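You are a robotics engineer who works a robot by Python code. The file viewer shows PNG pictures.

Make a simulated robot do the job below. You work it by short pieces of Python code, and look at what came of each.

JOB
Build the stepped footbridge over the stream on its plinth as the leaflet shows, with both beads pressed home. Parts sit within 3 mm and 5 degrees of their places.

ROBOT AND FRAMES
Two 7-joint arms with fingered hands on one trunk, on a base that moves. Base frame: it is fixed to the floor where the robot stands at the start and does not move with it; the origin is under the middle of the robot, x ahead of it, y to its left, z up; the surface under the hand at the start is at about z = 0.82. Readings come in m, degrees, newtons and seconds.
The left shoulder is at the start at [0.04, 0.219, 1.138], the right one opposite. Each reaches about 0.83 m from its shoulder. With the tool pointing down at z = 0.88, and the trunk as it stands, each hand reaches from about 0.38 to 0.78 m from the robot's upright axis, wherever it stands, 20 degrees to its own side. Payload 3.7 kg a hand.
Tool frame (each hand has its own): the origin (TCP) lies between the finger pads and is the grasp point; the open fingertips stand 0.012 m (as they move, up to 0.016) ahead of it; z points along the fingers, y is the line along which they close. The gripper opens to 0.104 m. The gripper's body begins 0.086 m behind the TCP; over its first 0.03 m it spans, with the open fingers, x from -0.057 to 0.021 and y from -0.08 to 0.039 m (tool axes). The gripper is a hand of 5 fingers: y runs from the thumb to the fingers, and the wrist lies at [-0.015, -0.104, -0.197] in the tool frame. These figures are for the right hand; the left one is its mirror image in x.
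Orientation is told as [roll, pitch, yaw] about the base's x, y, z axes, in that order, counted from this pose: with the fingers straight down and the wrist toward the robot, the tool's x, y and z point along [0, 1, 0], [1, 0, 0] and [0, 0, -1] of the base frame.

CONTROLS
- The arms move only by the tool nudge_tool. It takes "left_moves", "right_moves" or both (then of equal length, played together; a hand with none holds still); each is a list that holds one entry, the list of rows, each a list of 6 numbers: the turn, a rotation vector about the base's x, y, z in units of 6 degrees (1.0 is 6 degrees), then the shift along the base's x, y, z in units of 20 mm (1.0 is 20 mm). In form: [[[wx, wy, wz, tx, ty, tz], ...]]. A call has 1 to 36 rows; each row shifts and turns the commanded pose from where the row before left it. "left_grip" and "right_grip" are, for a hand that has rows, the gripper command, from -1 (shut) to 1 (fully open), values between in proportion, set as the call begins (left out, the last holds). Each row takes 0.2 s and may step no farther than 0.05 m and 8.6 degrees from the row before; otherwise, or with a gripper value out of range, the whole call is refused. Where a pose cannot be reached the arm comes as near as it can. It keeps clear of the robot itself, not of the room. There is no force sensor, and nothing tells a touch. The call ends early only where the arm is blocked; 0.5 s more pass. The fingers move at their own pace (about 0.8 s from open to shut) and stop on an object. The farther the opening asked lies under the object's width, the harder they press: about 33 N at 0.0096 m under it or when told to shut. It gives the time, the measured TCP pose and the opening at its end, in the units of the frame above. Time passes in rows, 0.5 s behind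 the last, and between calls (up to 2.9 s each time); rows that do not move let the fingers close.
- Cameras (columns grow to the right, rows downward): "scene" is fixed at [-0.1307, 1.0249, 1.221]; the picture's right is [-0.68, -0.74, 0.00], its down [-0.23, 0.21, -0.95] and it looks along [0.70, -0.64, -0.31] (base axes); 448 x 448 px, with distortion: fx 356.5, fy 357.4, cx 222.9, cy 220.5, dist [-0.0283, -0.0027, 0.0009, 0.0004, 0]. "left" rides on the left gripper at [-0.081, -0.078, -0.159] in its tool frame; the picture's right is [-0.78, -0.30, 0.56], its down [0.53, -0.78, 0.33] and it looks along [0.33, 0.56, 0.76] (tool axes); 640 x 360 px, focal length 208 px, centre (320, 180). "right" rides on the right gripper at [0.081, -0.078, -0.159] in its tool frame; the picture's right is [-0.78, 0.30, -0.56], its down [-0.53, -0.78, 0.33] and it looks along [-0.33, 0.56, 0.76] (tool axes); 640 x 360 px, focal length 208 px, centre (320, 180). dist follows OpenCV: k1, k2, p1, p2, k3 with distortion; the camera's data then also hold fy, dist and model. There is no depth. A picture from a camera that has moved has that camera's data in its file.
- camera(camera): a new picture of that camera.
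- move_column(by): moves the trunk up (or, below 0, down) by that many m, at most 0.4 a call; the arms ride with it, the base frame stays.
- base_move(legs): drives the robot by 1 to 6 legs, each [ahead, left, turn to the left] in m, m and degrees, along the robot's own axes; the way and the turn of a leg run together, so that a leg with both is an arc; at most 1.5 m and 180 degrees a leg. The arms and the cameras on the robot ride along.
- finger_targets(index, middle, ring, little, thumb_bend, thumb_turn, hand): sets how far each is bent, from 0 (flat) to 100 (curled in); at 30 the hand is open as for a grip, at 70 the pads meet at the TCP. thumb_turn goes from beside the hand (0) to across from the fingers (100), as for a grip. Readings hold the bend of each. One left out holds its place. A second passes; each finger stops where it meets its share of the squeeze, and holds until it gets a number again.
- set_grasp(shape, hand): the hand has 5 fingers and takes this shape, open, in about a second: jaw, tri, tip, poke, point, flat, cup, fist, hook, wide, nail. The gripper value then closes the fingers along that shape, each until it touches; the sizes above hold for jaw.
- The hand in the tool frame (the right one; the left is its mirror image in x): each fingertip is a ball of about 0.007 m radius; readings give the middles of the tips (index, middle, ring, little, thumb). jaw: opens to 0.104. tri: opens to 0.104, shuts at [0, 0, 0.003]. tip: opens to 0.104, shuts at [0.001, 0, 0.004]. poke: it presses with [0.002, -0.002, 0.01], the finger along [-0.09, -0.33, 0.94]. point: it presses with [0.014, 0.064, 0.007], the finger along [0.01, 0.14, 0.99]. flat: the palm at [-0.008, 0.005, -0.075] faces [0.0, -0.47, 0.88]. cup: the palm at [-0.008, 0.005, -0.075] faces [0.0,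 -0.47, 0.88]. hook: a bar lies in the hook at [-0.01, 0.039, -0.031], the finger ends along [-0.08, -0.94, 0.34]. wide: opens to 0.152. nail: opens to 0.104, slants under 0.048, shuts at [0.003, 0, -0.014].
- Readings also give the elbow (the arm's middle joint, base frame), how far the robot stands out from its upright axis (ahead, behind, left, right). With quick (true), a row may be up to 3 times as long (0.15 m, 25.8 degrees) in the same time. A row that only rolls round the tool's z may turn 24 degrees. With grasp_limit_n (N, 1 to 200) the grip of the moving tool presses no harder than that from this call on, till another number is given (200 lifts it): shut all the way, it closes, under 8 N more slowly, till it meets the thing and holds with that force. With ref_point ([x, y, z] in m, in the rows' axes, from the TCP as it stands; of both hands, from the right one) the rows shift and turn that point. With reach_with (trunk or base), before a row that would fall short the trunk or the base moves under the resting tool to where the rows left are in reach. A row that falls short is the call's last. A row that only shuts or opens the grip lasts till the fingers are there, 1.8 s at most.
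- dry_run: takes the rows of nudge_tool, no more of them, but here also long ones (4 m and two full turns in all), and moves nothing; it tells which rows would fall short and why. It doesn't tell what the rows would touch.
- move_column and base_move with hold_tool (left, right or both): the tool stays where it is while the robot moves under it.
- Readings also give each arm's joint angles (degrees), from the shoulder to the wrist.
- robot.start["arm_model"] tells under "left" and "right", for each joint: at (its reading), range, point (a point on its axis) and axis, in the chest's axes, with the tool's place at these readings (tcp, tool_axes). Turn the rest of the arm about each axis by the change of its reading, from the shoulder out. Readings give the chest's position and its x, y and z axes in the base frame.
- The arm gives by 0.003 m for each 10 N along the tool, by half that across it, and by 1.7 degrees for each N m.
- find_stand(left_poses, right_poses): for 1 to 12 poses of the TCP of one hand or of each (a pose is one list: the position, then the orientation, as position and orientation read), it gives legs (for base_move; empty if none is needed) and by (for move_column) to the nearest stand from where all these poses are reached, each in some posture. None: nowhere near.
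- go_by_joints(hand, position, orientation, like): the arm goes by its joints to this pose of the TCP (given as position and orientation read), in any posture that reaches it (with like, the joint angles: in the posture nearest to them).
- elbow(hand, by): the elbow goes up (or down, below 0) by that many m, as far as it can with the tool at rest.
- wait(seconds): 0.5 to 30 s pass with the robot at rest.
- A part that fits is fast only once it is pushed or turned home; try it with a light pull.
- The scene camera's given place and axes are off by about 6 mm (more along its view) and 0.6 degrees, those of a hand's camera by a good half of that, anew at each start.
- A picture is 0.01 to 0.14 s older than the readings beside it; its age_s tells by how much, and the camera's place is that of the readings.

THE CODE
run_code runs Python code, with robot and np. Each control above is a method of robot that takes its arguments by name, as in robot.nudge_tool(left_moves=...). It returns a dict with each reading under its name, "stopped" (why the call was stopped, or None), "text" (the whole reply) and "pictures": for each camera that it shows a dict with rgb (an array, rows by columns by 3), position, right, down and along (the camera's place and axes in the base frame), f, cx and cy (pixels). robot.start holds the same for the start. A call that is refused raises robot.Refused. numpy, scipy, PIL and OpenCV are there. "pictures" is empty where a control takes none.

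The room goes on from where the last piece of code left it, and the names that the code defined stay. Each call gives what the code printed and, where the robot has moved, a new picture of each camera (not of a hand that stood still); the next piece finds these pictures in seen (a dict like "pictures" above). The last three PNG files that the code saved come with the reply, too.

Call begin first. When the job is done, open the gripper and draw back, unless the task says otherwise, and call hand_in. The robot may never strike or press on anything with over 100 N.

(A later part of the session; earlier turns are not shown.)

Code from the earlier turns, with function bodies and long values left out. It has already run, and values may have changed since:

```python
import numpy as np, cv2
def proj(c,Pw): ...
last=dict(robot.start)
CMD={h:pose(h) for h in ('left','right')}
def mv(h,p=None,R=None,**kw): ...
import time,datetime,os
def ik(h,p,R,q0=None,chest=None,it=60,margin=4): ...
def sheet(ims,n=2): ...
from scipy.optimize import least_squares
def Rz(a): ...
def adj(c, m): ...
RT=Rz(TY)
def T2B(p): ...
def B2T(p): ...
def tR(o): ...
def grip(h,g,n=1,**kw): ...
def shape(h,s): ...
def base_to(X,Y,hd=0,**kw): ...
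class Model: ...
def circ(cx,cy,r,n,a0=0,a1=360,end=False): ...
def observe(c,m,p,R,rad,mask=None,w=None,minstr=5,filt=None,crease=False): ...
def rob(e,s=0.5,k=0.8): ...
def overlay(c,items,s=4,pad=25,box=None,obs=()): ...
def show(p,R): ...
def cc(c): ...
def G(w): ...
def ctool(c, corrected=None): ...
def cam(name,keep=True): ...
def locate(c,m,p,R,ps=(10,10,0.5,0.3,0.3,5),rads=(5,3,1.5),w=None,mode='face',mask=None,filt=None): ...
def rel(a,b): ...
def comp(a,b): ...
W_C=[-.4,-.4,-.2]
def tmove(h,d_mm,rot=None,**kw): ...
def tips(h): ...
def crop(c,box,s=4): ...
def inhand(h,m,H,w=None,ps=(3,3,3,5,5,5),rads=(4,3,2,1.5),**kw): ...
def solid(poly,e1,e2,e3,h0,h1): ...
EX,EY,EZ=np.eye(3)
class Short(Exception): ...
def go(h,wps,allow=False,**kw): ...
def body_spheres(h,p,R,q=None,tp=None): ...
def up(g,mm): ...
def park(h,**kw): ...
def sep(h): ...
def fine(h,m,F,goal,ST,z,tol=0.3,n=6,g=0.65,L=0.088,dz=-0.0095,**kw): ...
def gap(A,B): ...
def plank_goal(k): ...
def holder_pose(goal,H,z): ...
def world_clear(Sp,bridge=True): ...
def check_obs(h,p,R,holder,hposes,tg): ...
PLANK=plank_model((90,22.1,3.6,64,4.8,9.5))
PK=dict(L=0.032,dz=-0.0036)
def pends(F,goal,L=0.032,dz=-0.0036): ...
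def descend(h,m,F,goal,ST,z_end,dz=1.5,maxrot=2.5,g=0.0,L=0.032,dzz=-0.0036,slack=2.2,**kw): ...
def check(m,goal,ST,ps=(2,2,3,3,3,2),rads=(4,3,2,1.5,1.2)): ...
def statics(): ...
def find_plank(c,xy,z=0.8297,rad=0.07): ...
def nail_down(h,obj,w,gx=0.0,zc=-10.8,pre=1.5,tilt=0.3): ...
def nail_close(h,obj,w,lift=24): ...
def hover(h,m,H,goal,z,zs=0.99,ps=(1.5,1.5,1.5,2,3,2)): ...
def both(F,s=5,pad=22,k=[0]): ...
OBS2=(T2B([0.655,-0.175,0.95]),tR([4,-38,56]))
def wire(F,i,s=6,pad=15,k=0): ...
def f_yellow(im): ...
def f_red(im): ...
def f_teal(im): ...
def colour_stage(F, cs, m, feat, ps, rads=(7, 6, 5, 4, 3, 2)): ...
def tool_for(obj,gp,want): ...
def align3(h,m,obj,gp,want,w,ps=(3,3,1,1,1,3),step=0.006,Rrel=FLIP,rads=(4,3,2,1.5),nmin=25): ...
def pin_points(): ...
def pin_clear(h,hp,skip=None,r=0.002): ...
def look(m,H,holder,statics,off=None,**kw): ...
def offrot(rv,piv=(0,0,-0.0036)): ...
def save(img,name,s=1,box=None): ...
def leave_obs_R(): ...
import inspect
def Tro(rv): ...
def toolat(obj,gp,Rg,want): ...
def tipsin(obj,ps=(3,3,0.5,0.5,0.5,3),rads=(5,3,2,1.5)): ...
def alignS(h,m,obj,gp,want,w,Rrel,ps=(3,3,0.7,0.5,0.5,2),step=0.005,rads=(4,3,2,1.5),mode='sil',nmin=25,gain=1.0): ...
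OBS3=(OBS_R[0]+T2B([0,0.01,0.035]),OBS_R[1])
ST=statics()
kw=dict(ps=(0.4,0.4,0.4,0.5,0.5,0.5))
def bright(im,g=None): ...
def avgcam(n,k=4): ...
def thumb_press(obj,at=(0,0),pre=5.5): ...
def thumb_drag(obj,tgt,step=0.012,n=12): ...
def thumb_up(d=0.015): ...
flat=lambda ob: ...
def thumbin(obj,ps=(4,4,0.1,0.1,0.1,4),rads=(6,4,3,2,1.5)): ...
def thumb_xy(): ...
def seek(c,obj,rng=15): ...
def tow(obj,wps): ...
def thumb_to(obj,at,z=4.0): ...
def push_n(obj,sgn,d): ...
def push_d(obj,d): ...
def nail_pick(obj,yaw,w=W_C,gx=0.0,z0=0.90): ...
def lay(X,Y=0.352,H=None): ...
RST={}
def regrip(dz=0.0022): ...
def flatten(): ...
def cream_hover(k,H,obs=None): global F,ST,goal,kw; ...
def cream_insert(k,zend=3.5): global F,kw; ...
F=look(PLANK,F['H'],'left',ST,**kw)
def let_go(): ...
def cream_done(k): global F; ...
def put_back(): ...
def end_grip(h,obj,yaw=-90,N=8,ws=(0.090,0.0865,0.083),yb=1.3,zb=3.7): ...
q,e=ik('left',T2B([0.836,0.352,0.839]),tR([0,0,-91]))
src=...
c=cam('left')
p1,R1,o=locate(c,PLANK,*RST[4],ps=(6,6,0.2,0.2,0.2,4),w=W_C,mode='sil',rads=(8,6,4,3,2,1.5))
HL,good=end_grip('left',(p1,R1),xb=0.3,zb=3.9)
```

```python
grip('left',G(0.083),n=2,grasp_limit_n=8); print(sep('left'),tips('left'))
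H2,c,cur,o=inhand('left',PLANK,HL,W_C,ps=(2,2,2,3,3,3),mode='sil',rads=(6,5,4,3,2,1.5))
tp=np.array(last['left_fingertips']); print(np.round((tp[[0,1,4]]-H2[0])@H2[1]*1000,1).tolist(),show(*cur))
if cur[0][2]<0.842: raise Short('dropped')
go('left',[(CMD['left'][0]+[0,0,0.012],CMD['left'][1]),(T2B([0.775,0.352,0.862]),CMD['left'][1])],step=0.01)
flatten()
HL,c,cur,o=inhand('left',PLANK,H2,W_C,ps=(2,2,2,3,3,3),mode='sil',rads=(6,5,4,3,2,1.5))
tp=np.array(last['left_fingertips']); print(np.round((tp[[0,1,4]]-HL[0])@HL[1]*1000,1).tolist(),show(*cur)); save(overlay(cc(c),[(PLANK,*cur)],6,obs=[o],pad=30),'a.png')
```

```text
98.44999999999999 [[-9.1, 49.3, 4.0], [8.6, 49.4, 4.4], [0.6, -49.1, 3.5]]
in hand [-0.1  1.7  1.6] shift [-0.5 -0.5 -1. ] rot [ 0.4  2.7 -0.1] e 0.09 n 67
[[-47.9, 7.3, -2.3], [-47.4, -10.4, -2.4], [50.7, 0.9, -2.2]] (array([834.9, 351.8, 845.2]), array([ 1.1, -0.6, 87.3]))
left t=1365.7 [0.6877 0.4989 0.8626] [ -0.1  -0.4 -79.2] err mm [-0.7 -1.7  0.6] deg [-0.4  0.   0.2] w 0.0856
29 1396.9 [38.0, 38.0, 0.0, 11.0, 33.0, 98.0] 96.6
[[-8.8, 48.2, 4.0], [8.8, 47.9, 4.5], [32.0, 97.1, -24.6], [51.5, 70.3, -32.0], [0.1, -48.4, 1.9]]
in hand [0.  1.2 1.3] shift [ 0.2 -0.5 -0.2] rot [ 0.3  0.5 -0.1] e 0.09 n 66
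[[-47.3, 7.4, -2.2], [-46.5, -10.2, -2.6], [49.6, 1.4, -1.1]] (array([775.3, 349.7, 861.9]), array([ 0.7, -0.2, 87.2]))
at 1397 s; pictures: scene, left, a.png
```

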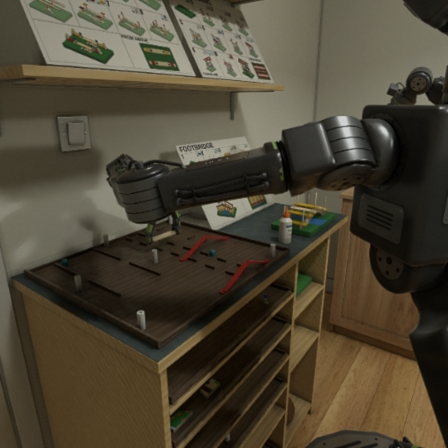

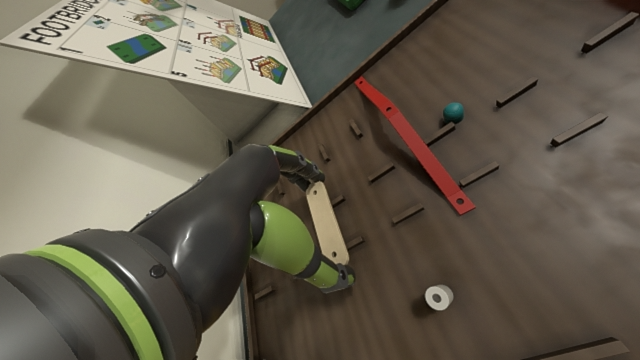

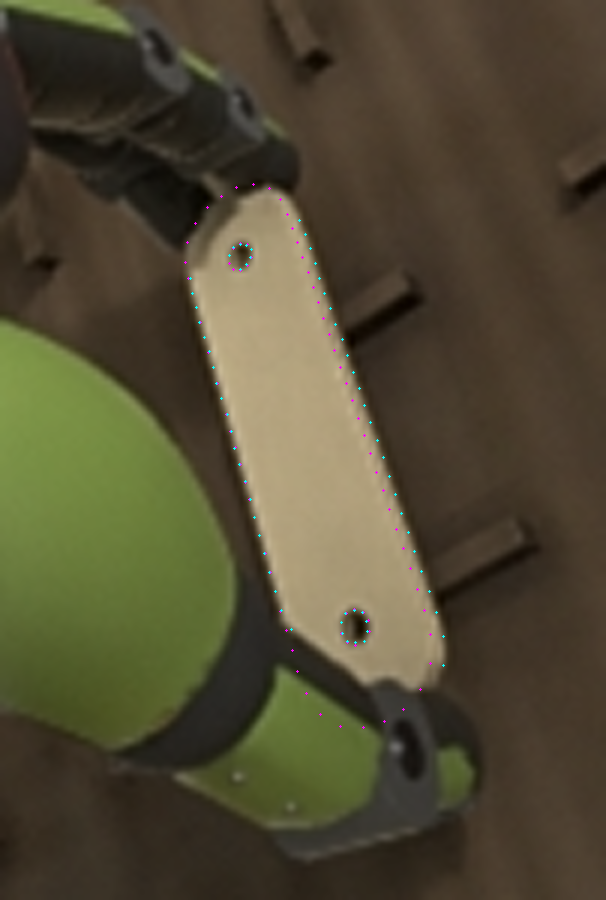

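```python
HL=(HL[0],HL[1]@Rz(180))
go('left',[(T2B([0.76,0.36,0.90]),CMD['left'][1]),(T2B([0.66,0.38,0.96]),tR([0,0,-35]))],step=0.015,ang=5); park('left',step=0.02,ang=5)
H2,c,cur,o=inhand('left',PLANK,HL,W_C,ps=(2,2,1,2,2,3),mode='sil',rads=(4,3,2,1.5)); print(sep('left'),tips('left'))
if np.linalg.norm(H2[0]-HL[0])>0.0015 or sep('left')<95: raise Short('creep')
base_to(0.02,0.14,-37.9); base_to(0.0,-0.12,0)
goal=plank_goal(3); hp=holder_pose(goal,H2,3); print(show(*hp),np.round(ik('left',*hp)[0]),[pin_clear('left',holder_pose(goal,H2,z)) for z in (0,3,6,20,40)])
tg=[comp(up(goal,10),(np.array([s*0.032,0,0]),np.eye(3)))[0] for s in (1,-1)]
for ob in (OBS3,OBS2): check_obs('right',*ob,'left',[hp],tg)
Sp=body_spheres('left',*hp,ik('left',*hp)[0]); print({k:round(v,3) for k,v in world_clear(Sp).items()})
```

```text
left t=1400.5 [0.5702 0.507  0.9604] [ -0.1  -0.3 -23.4] err mm [0.1 2.  0.4] deg [-0.2 -0.2 -0. ] w 0.0822
left t=1405.0 [0.6017 0.2607 1.0601] [ -0.2  -0.1 -25.9] err mm [-0.4 -1.6  0.1] deg [-0.2 -0.   0.4] w 0.0822
in hand [0.4 1.2 1.4] shift [0.4 0.  0.1] rot [-0.1 -1.2  0.1] e 0.14 n 59
96.6 [[-8.8, 48.2, 4.0], [8.8, 47.9, 4.5], [0.1, -48.4, 1.9]]
base (array([0.0164, 0.1435]), -37.8) t 1407.1 [0.63, 0.36, 0.495, 0.545]
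base (array([-0.0001, -0.1233]), -0.09999999999999964) t 1411.3 [0.63, 0.36, 0.495, 0.545]
(array([536.9, -16.5, 869.9]), array([179.4,  -1.7,  91.6])) [ 59.  30. -63. 104.  32. -89.  61.] [(np.float64(12.0), array([23., 33.,  6.])), (np.float64(11.9), array([23., 34.,  5.])), (np.float64(11.9), array([23., 34.,  4.])), (np.float64(11.9), array([23., 34.,  6.])), (np.float64(11.9), array([23., 34.,  6.]))]
[ 61.  33. -48.  61. 111. -51. -55.] 0.0 cam [ 0.512 -0.353  1.034] bridge 0.053 gap 0.212 uv [[170.0, 110.0], [107.0, 89.0]] hid [False False]
[ 60.  27. -49.  67. 107. -41. -51.] 0.0 cam [ 0.506 -0.271  1.032] bridge 0.016 gap 0.131 uv [[166.0, 163.0], [86.0, 144.0]] hid [False False]
{'table': np.float64(0.037), 'tray': np.float64(0.133), 'bottle': np.float64(0.041), 'bridge': np.float64(-0.032), 'leaflet': np.float64(0.124), 'wall': np.float64(0.3), 'shelf': np.float64(0.268), 'scenecam': np.float64(0.729), 'cabinet': np.float64(0.619), 'drawers': np.float64(0.673)}
at 1411 s; pictures: scene, right, left
```

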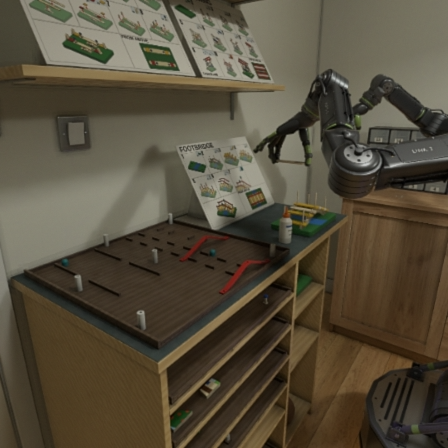

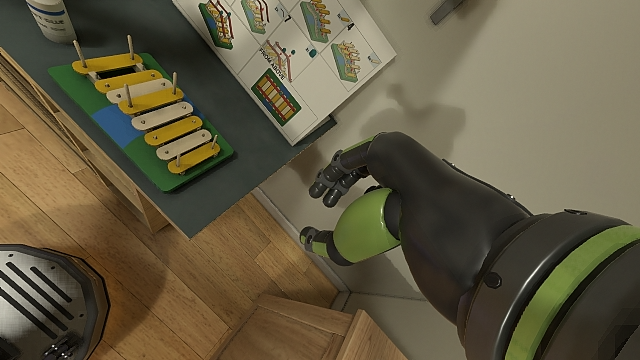

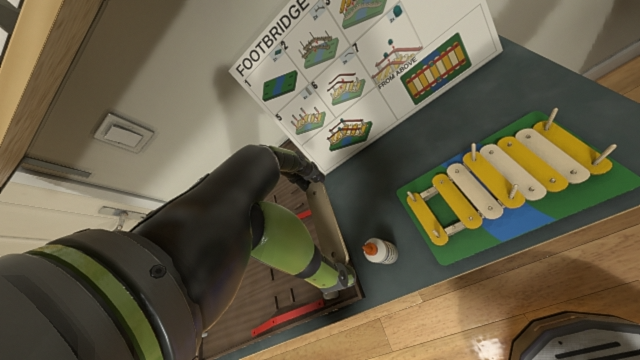

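```python
go('right',[(T2B([0.62,-0.33,1.0]),tR([5,-20,45])),(OBS2[0]+[0,0,0.03],OBS2[1]),(OBS2[0]+[0,0,0.008],OBS2[1])],step=0.025)
cream_hover(3,H2)
```

```text
right t=1414.6 [ 0.6766 -0.0382  0.959 ] [  4.  -38.1  67.2] err mm [-0.2  1.5  1. ] deg [ 0.1 -0.  -0.4] w 0.026
left t=1417.5 [0.5289 0.0915 0.95  ] [ 1.7 -0.6 13. ] err mm [-0.3 -0.2 -0.9] deg [-0.  -0.  -0.2] w 0.0825
 hand shift [0.2 0.3 0.2] [-0.6  0.   0.4] e 0.22 [77, 84]
(array([ 2.15,  0.65, 82.83]), array([ 0.17, -0.24, -0.63]))
left t=1418.9 [0.5272 0.0909 0.9193] [ 1.7 -0.7 13.5] err mm [-0.1  0.2 -0.8] deg [ 0.2 -0.3 -0.3] w 0.0825
 hand shift [-0.1 -0.1 -0. ] [-0.  -0.3  0.2] e 0.21 [68, 95]
(array([-0.81, -1.8 , 52.66]), array([-0.19, -0.35, -0.35]))
left t=1420.0 [0.5276 0.0934 0.8889] [ 1.4  0.1 14. ] err mm [ 0.1 -0.1 -0.5] deg [-0.4  0.  -0.1] w 0.0825
 hand shift [-0.1  0.1  0.1] [ 0.  -0.1 -0. ] e 0.22 [65, 72]
(array([-0.23,  0.69, 23.97]), array([-0.65,  0.09,  0.03])) 96.6
at 1420 s; pictures: scene, right, left, a.png
```

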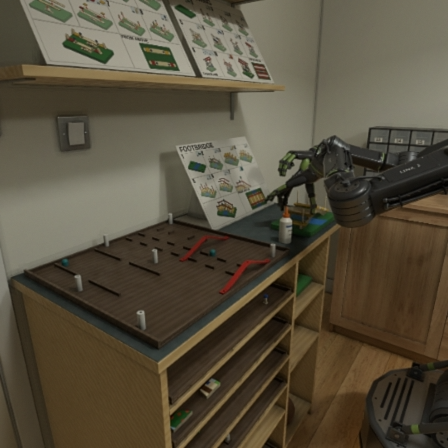

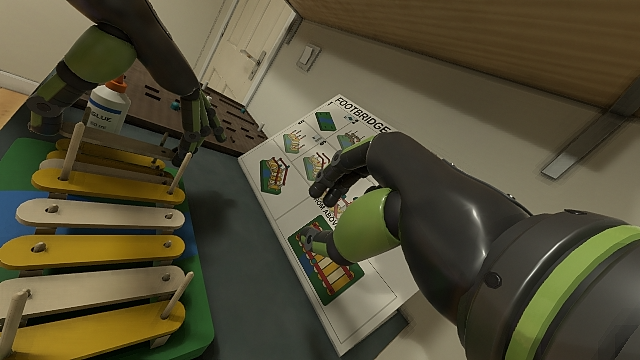

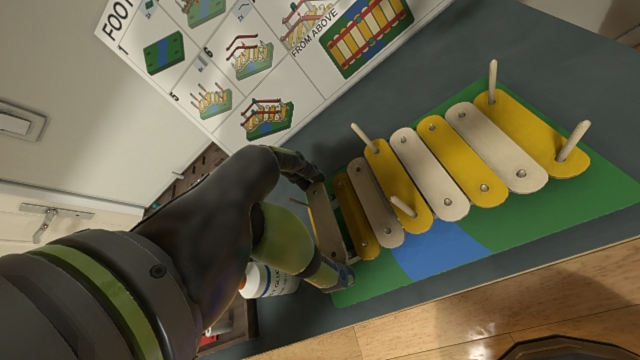

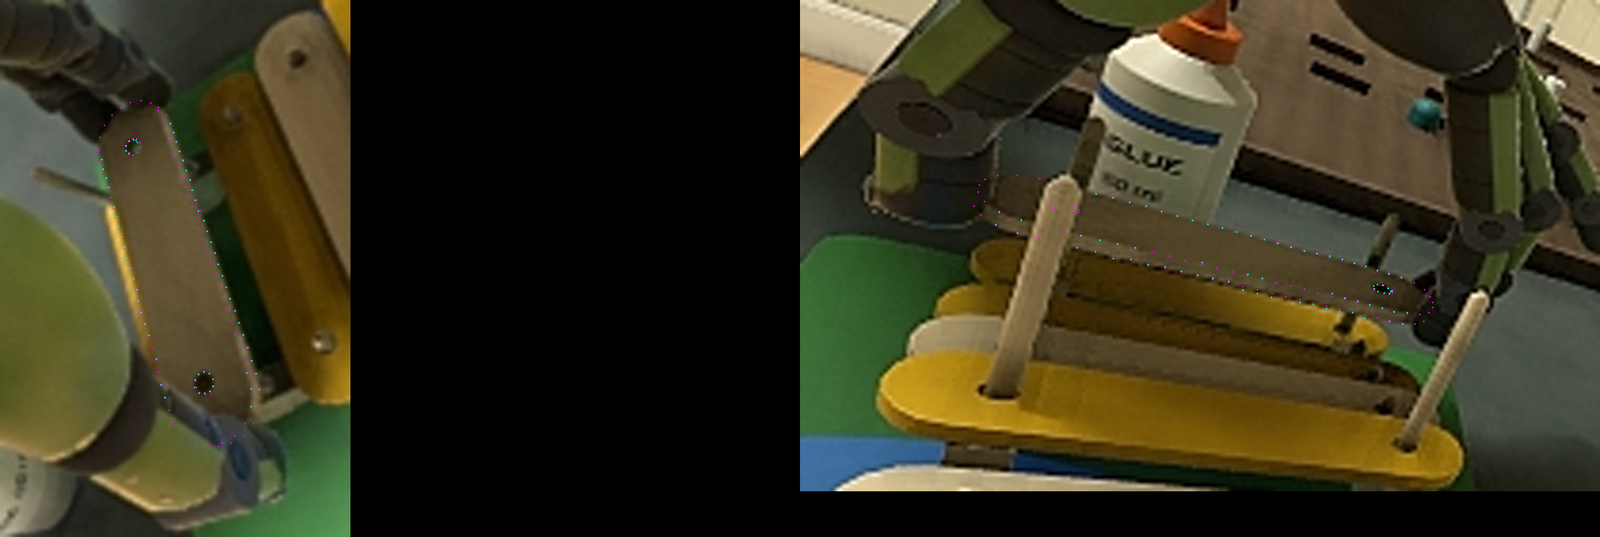

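```python
ok=cream_insert(3,zend=4)
```

```text
hand shift [0.  0.1 0. ] [ 0.1  0.4 -0.1] e 0.22 [69, 72]
  ends [[-0.27, 1.08, 13.34], [-0.27, 0.84, 13.68]] rot [0.55 0.3  0.21]
 hand shift [0.1 0.  0.1] [ 0.2  0.1 -0.1] e 0.22 [69, 67]
  ends [[-0.33, 1.06, 12.67], [-0.33, 0.75, 13.01]] rot [0.71 0.31 0.27]
 hand shift [0.1 0.  0.3] [-0.3  0.1  0.1] e 0.22 [68, 67]
  ends [[0.01, 0.79, 12.39], [0.01, 0.56, 12.25]] rot [ 0.17 -0.13  0.2 ]
 hand shift [-0.  -0.  -0.2] [ 0.1 -0.2  0. ] e 0.23 [69, 57]
  ends [[0.81, 0.18, 11.9], [0.81, 0.2, 11.84]] rot [-0.14 -0.05 -0.02]
 hand shift [-0.  -0.1 -0.1] [ 0.1  0.1 -0. ] e 0.23 [70, 62]
  ends [[0.52, -0.13, 12.1], [0.52, 0.18, 12.24]] rot [-0.02  0.13 -0.27]
 hand shift [0.  0.1 0. ] [ 0.1  0.2 -0. ] e 0.23 [72, 66]
  ends [[-0.52, -0.65, 12.44], [-0.52, -0.56, 12.53]] rot [ 0.14  0.08 -0.08]
False
96.6 [[-8.8, 48.2, 4.0], [8.8, 47.9, 4.5], [0.1, -48.4, 1.9]]
at 1423 s; pictures: scene, left, a.png
```

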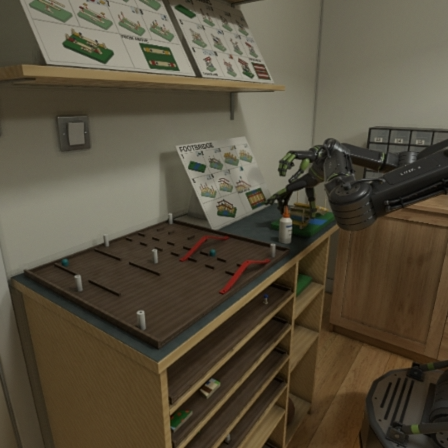

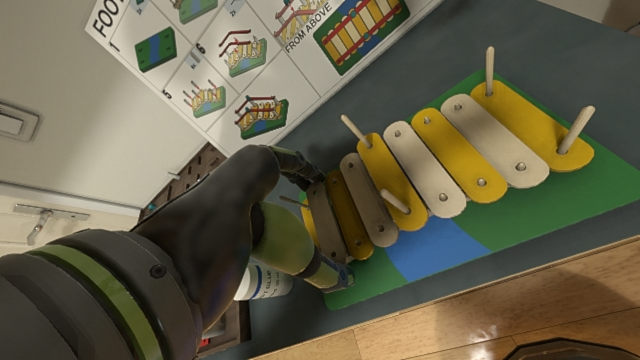

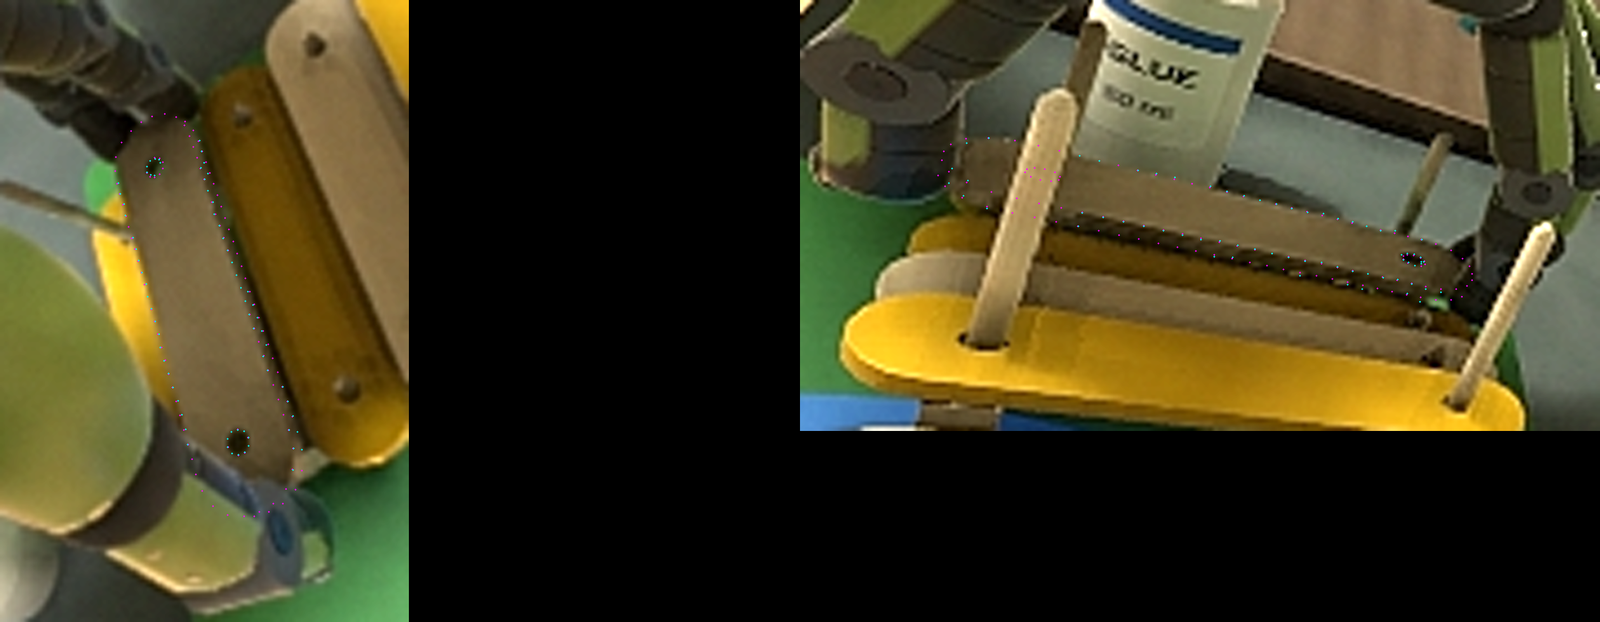

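```python
gb=(goal[0]+T2B([0,0.0002,0]),goal[1])
F,ok=fine('left',PLANK,F,gb,ST,z=10.8,tol=0.55,g=0.5,**PK,**kw); print(ok)
if ok: F,ok=descend('left',PLANK,F,gb,ST,4,maxrot=2.5,**kw); print(ok)
print(sep('left'),tips('left')); save(sheet([bright(wire(F,0,pad=25,s=7),1.8),bright(wire(F,1,pad=30,s=7),1.8)]),'a.png')
```

```text
ends [[-0.52, -0.65, 12.44], [-0.52, -0.56, 12.53]] rot [ 0.14  0.08 -0.08]
 hand shift [0. 0. 0.] [ 0.  -0.2 -0. ] e 0.23 [75, 62]
  ends [[-0.48, -0.55, 12.0], [-0.48, -0.81, 12.17]] rot [-0.07  0.15  0.24]
 hand shift [-0.  -0.   0.1] [-0.1  0.2  0. ] e 0.22 [62, 79]
  ends [[-0.02, 0.05, 10.71], [-0.02, -0.2, 10.69]] rot [ 0.1  -0.03  0.23]
True
  ends [[0.4, 0.1, 8.6], [0.4, -0.3, 8.7]] rot [-0.2   0.08  0.34] slip [-0.1 -0.  -0.2] [ 0.  -0.3 -0.1] lag 0.0
  ends [[-0.2, -0.2, 7.3], [-0.2, -0.5, 7.2]] rot [-0.8  -0.02  0.32] slip [ 0.2 -0.   0.1] [-0.  -0.9 -0.1] lag 0.1
  ends [[-0.2, 0.1, 5.6], [-0.2, -0.3, 6.1]] rot [-0.24  0.46  0.39] slip [-0.3  0.1 -0.2] [ 0.3 -0.5 -0.1] lag 0.2
  ends [[0.4, 0.2, 3.5], [0.4, -0.2, 4.3]] rot [-0.81  0.7   0.39] slip [-0.1  0.2 -0.1] [ 0.7 -0.9 -0.2] lag 0.0
True
96.6 [[-8.8, 48.2, 4.0], [8.8, 47.9, 4.5], [0.1, -48.4, 1.9]]
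at 1427 s; pictures: scene, left, a.png
```

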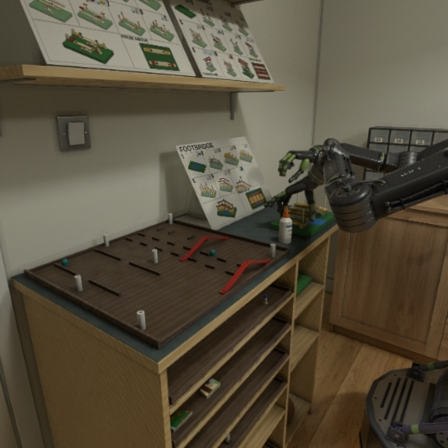

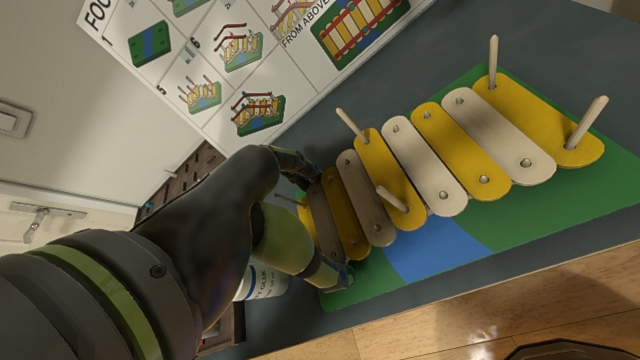

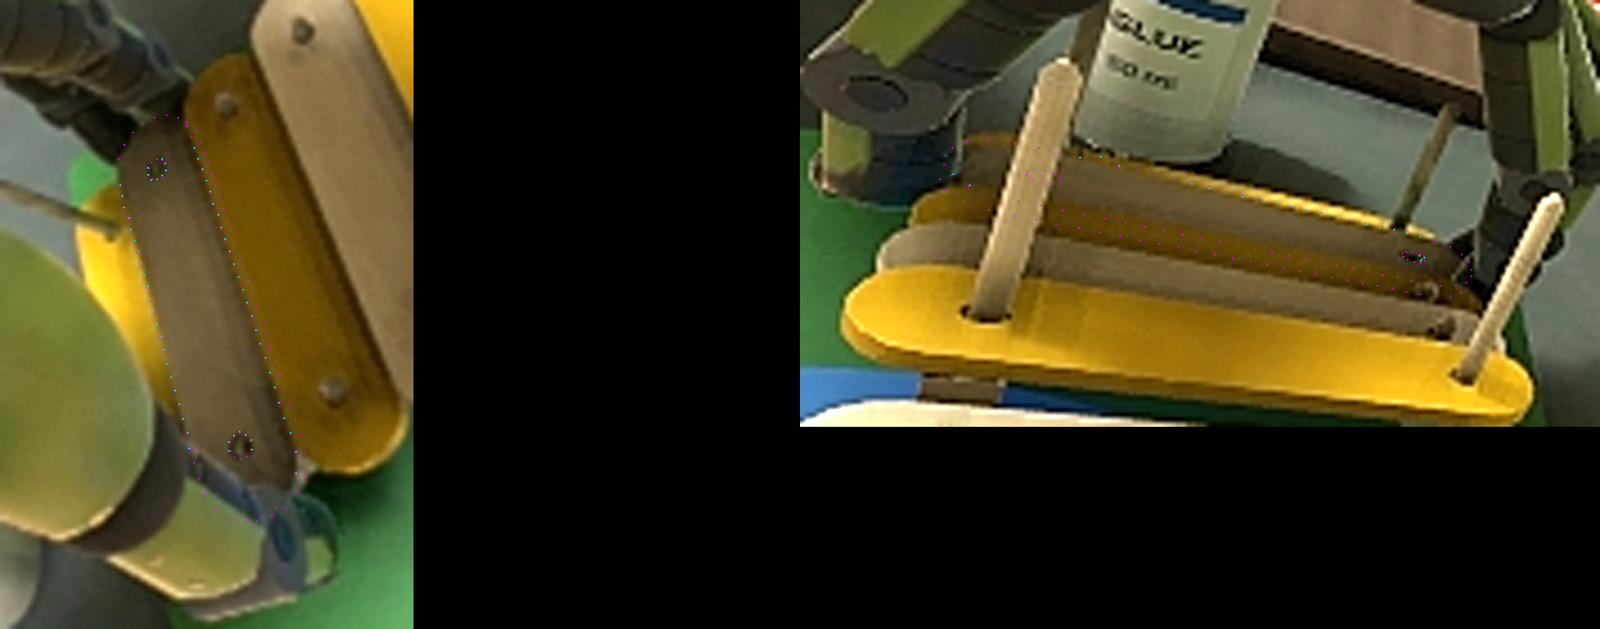

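```python
let_go(); mv('left',CMD['left'][0]+T2B([0,0,0.015]),step=0.006,quiet=True); cream_done(3)
cl=cam('left'); save(cl['rgb'],'a.png',2)
```

```text
[34.0, 31.0, 0.0, 10.0, 11.0, 100.0] 110.1 [[-8.4, 53.3, 4.1], [8.3, 57.9, 4.5], [2.2, -56.8, 3.0]]
left t=1431.7 [0.5287 0.0931 0.9699] [ 1.5 -0.4 13.9] err mm [ 0.7  0.6 -1.2] deg [-0.1  0.1  0.1] w 0.1008
check (array([0.04, 0.12, 0.15]), array([-0.92, -0.13,  0.35])) e 0.23 [81, 30]
at 1433 s; pictures: scene, left, b.png, a.png
```

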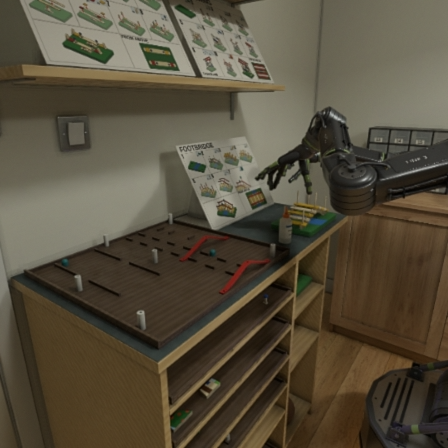

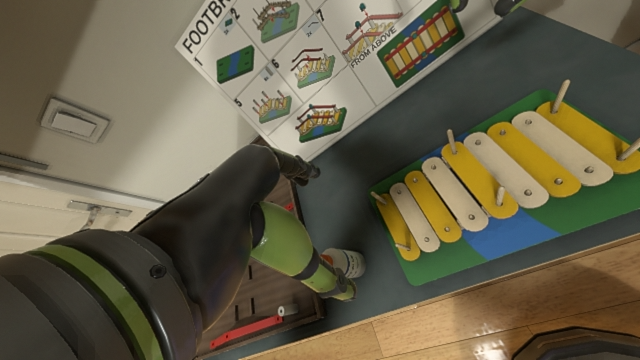

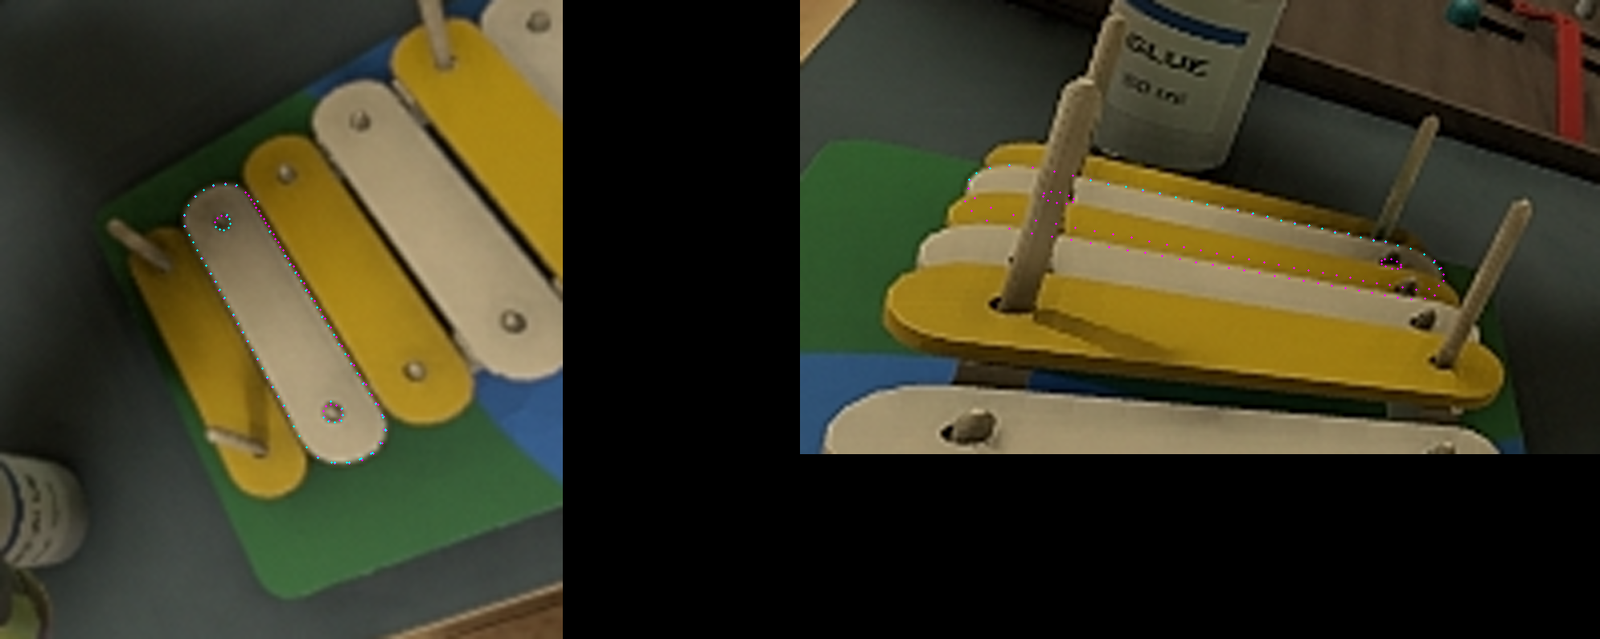

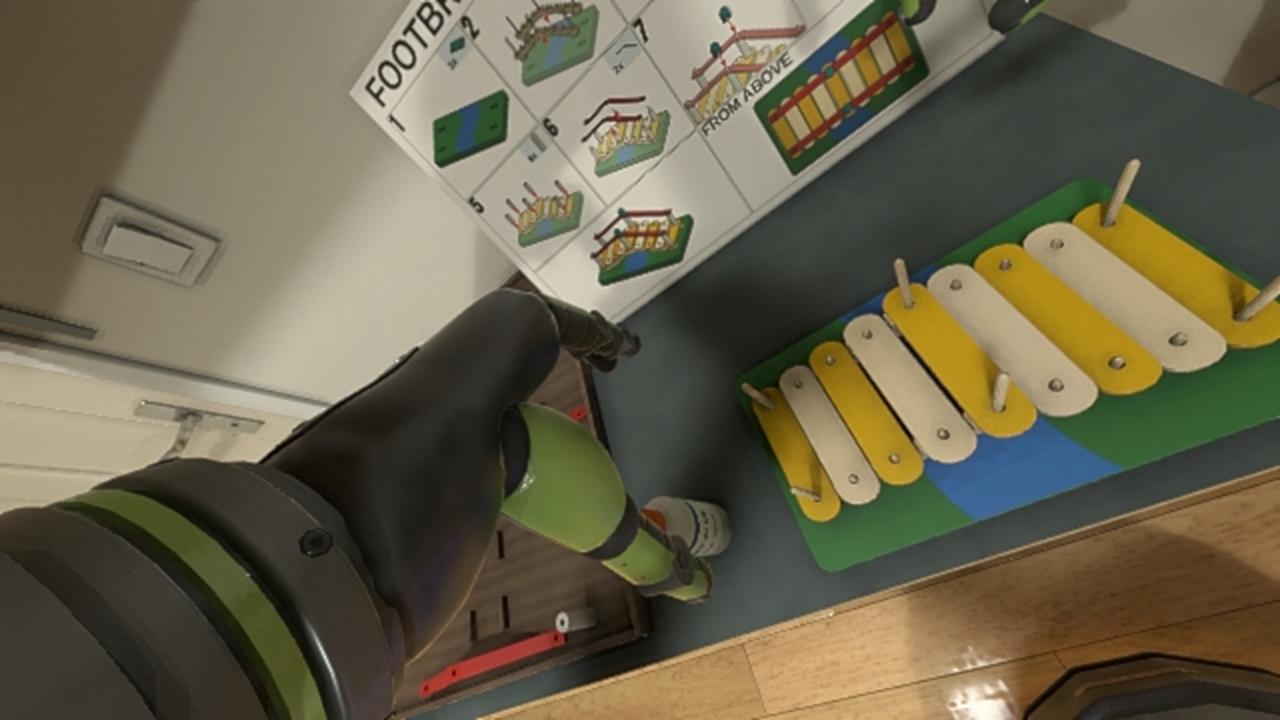

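```python
print(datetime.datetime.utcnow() if hasattr(datetime,'datetime') else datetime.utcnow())
mv('right',CMD['right'][0]+[0,0,0.04],step=0.02); leave_obs_R(); park('left')
grip('left',1.0,n=1,grasp_limit_n=200); shape('left','jaw'); shape('left','tri'); grip('left',G(0.026),n=3); print(np.round(np.array(last['left_fingertips'])*1000,1).tolist())
base_to(0.05,0.25,0)
sv=[]
for P_,o_ in (([0.72,0.46,0.90],[0,0,0]),([0.74,0.48,0.895],[0,0,-45]),([0.70,0.50,0.89],[0,-10,20]),([0.75,0.47,0.895],[0,0,-20])):
    go('left',[(T2B(P_),tR(o_))] if sv else [(T2B([0.66,0.46,0.96]),tR(o_)),(T2B(P_),tR(o_))],step=0.025,quiet=True); sv.append(cam('left'))
ims=[]
for c in sv:
    u=proj(cc(c),T2B([0.72,0.441,0.842])).astype(int); ims.append(crop(c,(u[0]-35,u[1]-35,u[0]+35,u[1]+35),8))
save(sheet(ims,2),'a.png')
```

```text
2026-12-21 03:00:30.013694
right t=1433.6 [ 0.6772 -0.0396  1.0001] [  4.  -38.   67.3] err mm [0.4 0.1 2.1] deg [-0.  -0.  -0.3] w 0.026
right t=1436.3 [ 0.5587 -0.2377  1.0792] [-0.3 -0.1 31.4] err mm [ 0.2 -0.9 -0.8] deg [-0.2 -0.2 -0.1] w 0.026
left t=1437.6 [0.4953 0.1794 1.0609] [-0.1 -0.2 11.4] err mm [0.9 0.5 0.9] deg [-0.1 -0.2 -0.1] w 0.1008
[[-9.0, 19.3, 3.7], [9.1, 20.5, 4.4], [26.0, -6.6, -55.3], [35.6, -8.1, -61.9], [-0.2, -21.1, 3.5]]
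base (array([0.052 , 0.2522]), -0.40000000000000036) t 1450.1 [0.577, 0.357, 0.494, 0.547]
at 1459 s; pictures: scene, right, left, a.png
```

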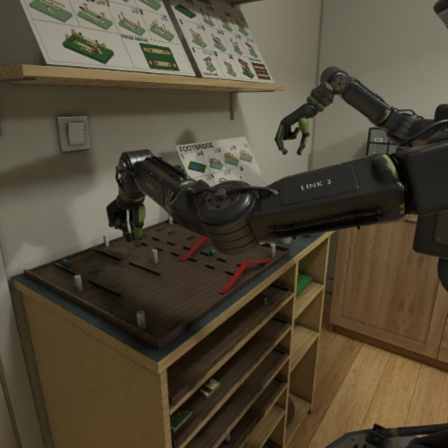

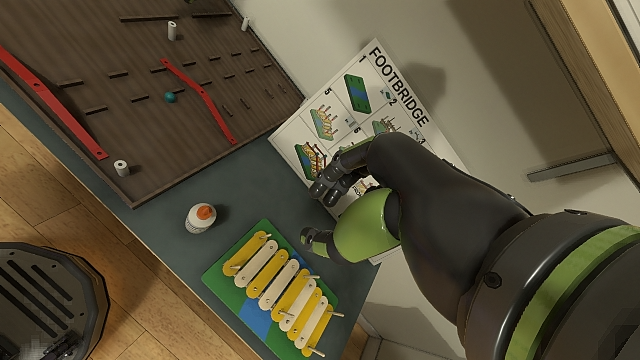

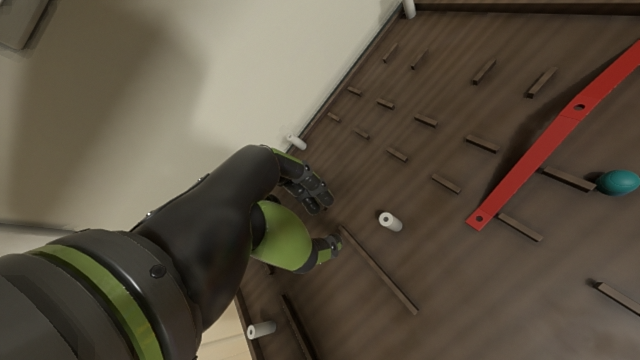

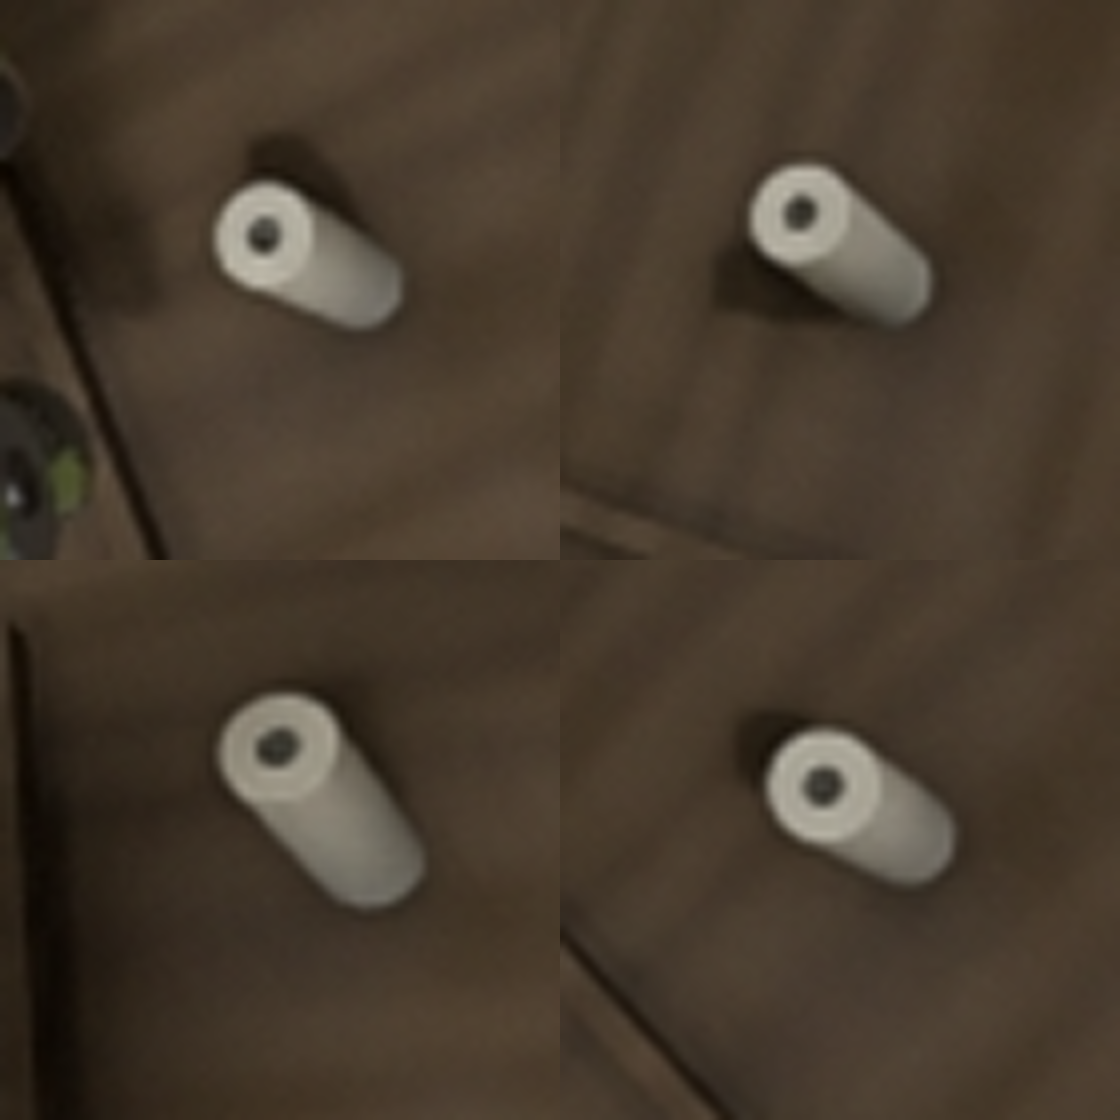

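```python
def sleeve_model(g=(13,30,4.8)):
    D,Hh,b=g; m=Model(); n=20; r=D/2/np.cos(np.pi/n)
    m.prism(circ(0,0,r,n),[1,0,0],[0,1,0],[0,0,1],0,Hh,ds=9,margin=0)
    m.cylinder([0,0,1.5],[0,0,Hh-1.5],D/2,ds=Hh/14)
    pts=circ(0,0,b/2/np.cos(np.pi/10),10)
    for i in range(10):
        a,c_=np.array(pts[i]),np.array(pts[(i+1)%10]); nn=-(a+c_)/2; nn/=np.linalg.norm(nn)
        m.seg([*a,Hh],[*c_,Hh],[0,0,1],[*nn,0],margin=0,tag=2)
    m.done(); m.mode='sil'; m.solids=[solid(circ(0,0,D/2-0.3,12),EX,EY,EZ,0.2,Hh-0.2)]; return m
SL=sleeve_model()
for c in sv:
    p1,R1,o=locate(c,SL,T2B([0.72,0.441,0.826]),np.eye(3),ps=(6,6,0.3,0.2,0.2,0.01),w=[-.33,-.33,-.33],mode='sil',rads=(6,4,3,2)); print(show(p1,R1)[0],o['e'],o['n'])
```

```text
[722.9 437.2 826. ] 0.13803236678787068 56
[722.5 435.7 826.1] 0.18942617787491392 56
[717.8 441.6 826. ] 0.32540130086288055 5
[721.8 436.5 826. ] 0.12766087046557378 56
at 1459 s; pictures: none, as the robot has not moved
```

```python
WW=[-.33,-.33,-.33]
g=np.array([13,30,4.8]); p=T2B([0.7222,0.4368,0.826]); cs=[cc(c) for c in sv]; pv=np.zeros((4,6)); z0=0.826
for rad in (7,5,3,2,1.5):
    m=sleeve_model(g); O=[observe(adj(c,pv[i]),m,p,np.eye(3),rad,None,WW,crease='sil') for i,c in enumerate(cs)]; gl=g.copy()
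    def res(x):
        out=[]
        for i,c in enumerate(cs):
            o=O[i]; s_=np.where(o['tg']==2,x[5]/gl[2],x[3]/gl[0]); Pl=o['P']*np.c_[s_,s_,np.full(len(s_),x[4]/gl[1])]
            out.append(rob(((proj(adj(c,x[6+6*i:12+6*i]),Pl+x[:3]*1e-3)-o['uv'])*o['nn']).sum(1)))
        v=x[6:].reshape(-1,6); return np.concatenate(out+[(v[:,:3]/0.7).ravel(),(v[:,3:]/0.12).ravel(),[(x[2]-826)/0.3]])
    s=least_squares(res,np.r_[p*1000,g,pv.ravel()]); p=s.x[:3]*1e-3; g=s.x[3:6]; pv=s.x[6:].reshape(-1,6)
print(B2T(p),g,np.sqrt(np.diag(np.linalg.inv(s.jac.T@s.jac)))[:6],[len(o['P']) for o in O],np.median(np.abs(s.fun))*.5)
SL=sleeve_model(g); save(sheet([overlay(adj(c,pv[i]),[(SL,p,np.eye(3))],10,pad=10,obs=[O[i]]) for i,c in enumerate(cs)],4),'a.png')
```

```text
[0.7217 0.4361 0.826 ] [12.9221 33.5866  4.6203] [0.4804 0.4397 0.2978 0.1099 0.3908 0.1709] [56, 54, 56, 56] 0.11529521653560687
at 1459 s; pictures: a.png
```

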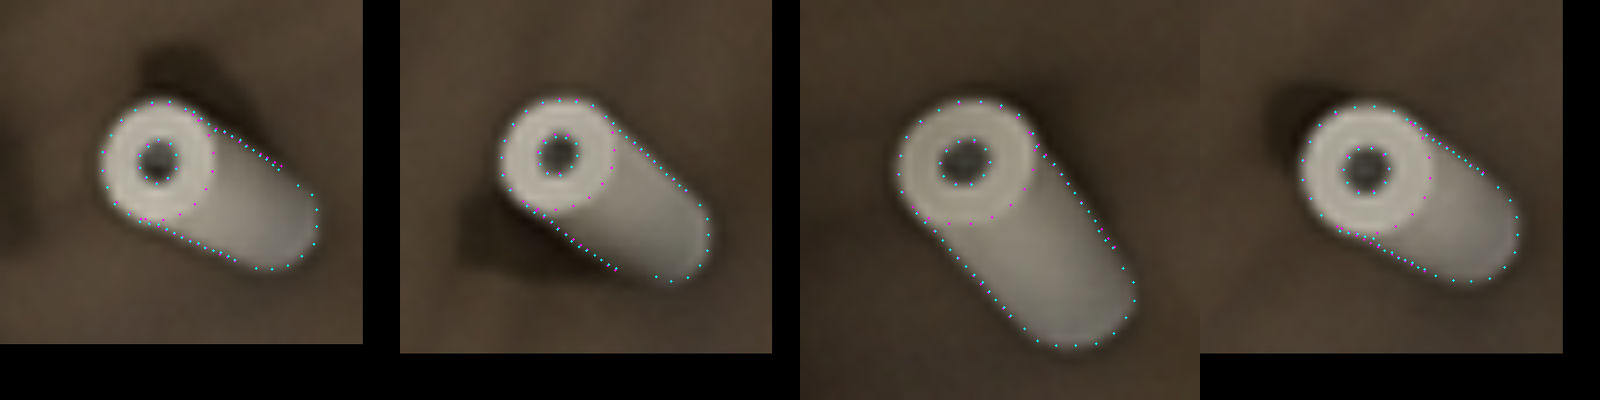

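```python
SL=sleeve_model((13,33.8,4.7))
def sl_find(xy,h='left',ps=6):
    c=cam(h); best=None
    for dx,dy in ((0,0),(4,0),(-4,0),(0,4),(0,-4),(5,5),(-5,5),(5,-5),(-5,-5)):
        try: p1,R1,o=locate(c,SL,T2B([xy[0]+dx*1e-3,xy[1]+dy*1e-3,0.826]),RT.copy(),ps=(ps,ps,0.1,0.1,0.1,0.01),w=WW,mode='sil',rads=(6,4,3,2,1.5))
        except Exception: continue
        if best is None or o['n']-30*o['e']>best[2]['n']-30*best[2]['e']: best=(p1,R1,o)
        if o['n']>=45 and o['e']<0.2: break
    print('sleeve',show(*best[:2])[0],best[2]['n'],round(best[2]['e'],2)); return best[:2]
def sl_down(obj,Rg,gz=0.023,h='left'):
    gp=np.array([0,0,gz]); want=np.array([0,1.5,3.7]); Rrel=obj[1].T@Rg; ps=(3,3,0.1,0.1,0.1,0.01)
    P_=toolat(obj,gp,Rg,want); go(h,[(P_+[0,0,0.030],Rg)],step=0.015,quiet=True)
    for dz in (12,0):
        obj,c,o,t=alignS(h,SL,obj,gp,None,WW,Rrel,ps=ps,nmin=14); e=t[0]*1000-want-Rg.T@[0,0,-dz]; tmove(h,e,step=0.006,quiet=True)
    for i in range(4):
        obj,c,o,t=alignS(h,SL,obj,gp,None,WW,Rrel,ps=ps,nmin=14); e=t[0]*1000-want
        if np.abs(e*[1,0.8,0.4]).max()<0.6: break
        tmove(h,e*0.7,step=0.003,quiet=True)
    save(overlay(cc(c),[(SL,*obj)],8,obs=[o],pad=30),'a.png'); return obj
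Rg=tR([0,0,0])
go('left',[(T2B([0.7217,0.4361,0.895]),Rg)],step=0.02,quiet=True)
obj=sl_find([0.7217,0.4361]); obj=sl_down(obj,Rg); print(tips('left'))
```

```text
sleeve [720.4 433.6 826. ] 55 0.13
 seen [-1.3  1.9 31.5] [ 0.   0.1 -0.1] e 0.16 n 53 [722.3 433.2 826. ]
 seen [ 0.5  2.  17. ] [ 0.1  0.1 -0.1] e 0.14 n 56 [721.1 435.8 826. ]
 seen [-1.1  1.   4.1] [ 0.1  0.1 -0.2] e 0.15 n 49 [720.7 435.  826. ]
 seen [-0.5  1.5  3.8] [ 0.1  0.1 -0.2] e 0.10 n 49 [720.9 435.  826. ]
[[-9.0, 19.3, 3.7], [9.1, 20.5, 4.4], [-0.2, -21.1, 3.5]]
at 1463 s; pictures: scene, left, a.png
```

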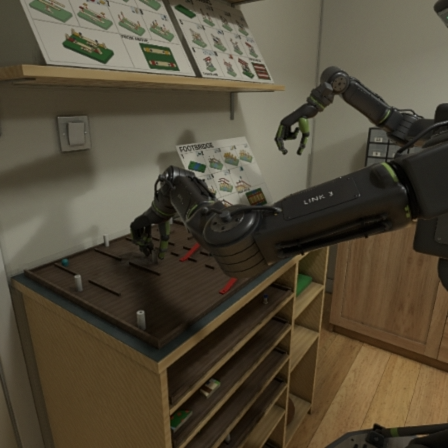

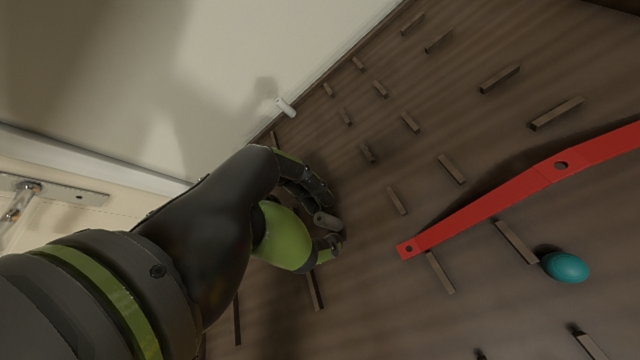

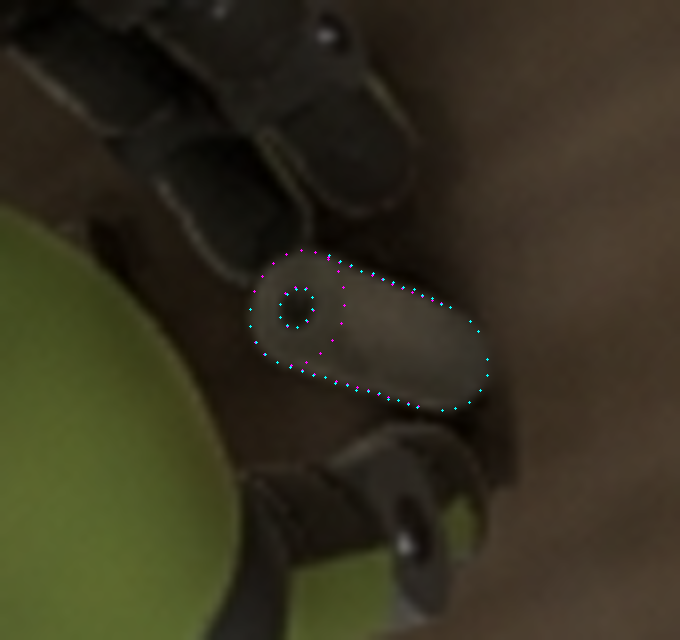

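```python
def sl_close(obj,h='left',ws=(0.018,0.0135,0.010,0.0065),N=8):
    for w_ in ws:
        grip(h,G(w_),n=2,grasp_limit_n=N); print(w_,round(sep(h),1),tips(h))
    c=cam(h); p1,R1,o=locate(c,SL,*obj,ps=(3,3,0.3,4,4,0.01),w=WW,mode='sil',rads=(4,3,2,1.5)); H=rel(ctool(c),(p1,R1)); print(show(p1,R1),o['n'],o['e']); a=bright(overlay(cc(c),[(SL,p1,R1)],8,obs=[o],pad=25),1.8)
    mv(h,CMD[h][0]+[0,0,0.016],step=0.005,quiet=True)
    H,c,cur,o=inhand(h,SL,H,WW,ps=(2,2,0.5,4,4,0.01),mode='sil',rads=(4,3,2,1.5)); print(show(*cur),sep(h),tips(h))
    save(sheet([a,bright(overlay(cc(c),[(SL,*cur)],8,obs=[o],pad=25),1.8)]),'a.png'); return H
HL=sl_close(obj)
```

```text
0.018 33.2 [[-9.0, 16.0, 3.8], [8.7, 15.8, 4.6], [0.3, -17.3, 2.6]]
0.0135 20.8 [[-8.2, 11.7, 2.8], [8.1, 13.4, 2.6], [-1.1, -8.3, 1.9]]
0.01 20.0 [[-7.9, 11.4, 3.1], [9.6, 12.1, 3.5], [-1.1, -8.3, 1.9]]
0.0065 20.0 [[-7.9, 11.4, 3.1], [9.6, 12.1, 3.5], [-1.1, -8.3, 1.9]]
(array([722.9, 433.9, 826. ]), array([1.5, 1. , 0. ])) 8 0.16819744813488624
in hand [-0.2  3.7 26.4] shift [-0.1  1.  -0. ] rot [0.4 0.2 0. ] e 0.06 n 9
(array([721.7, 436.1, 842.7]), array([1.9, 1.4, 0. ])) 19.5 [[-8.4, 11.8, 3.7], [9.8, 10.6, 3.3], [-1.1, -8.3, 1.9]]
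at 1468 s; pictures: scene, left, a.png
```

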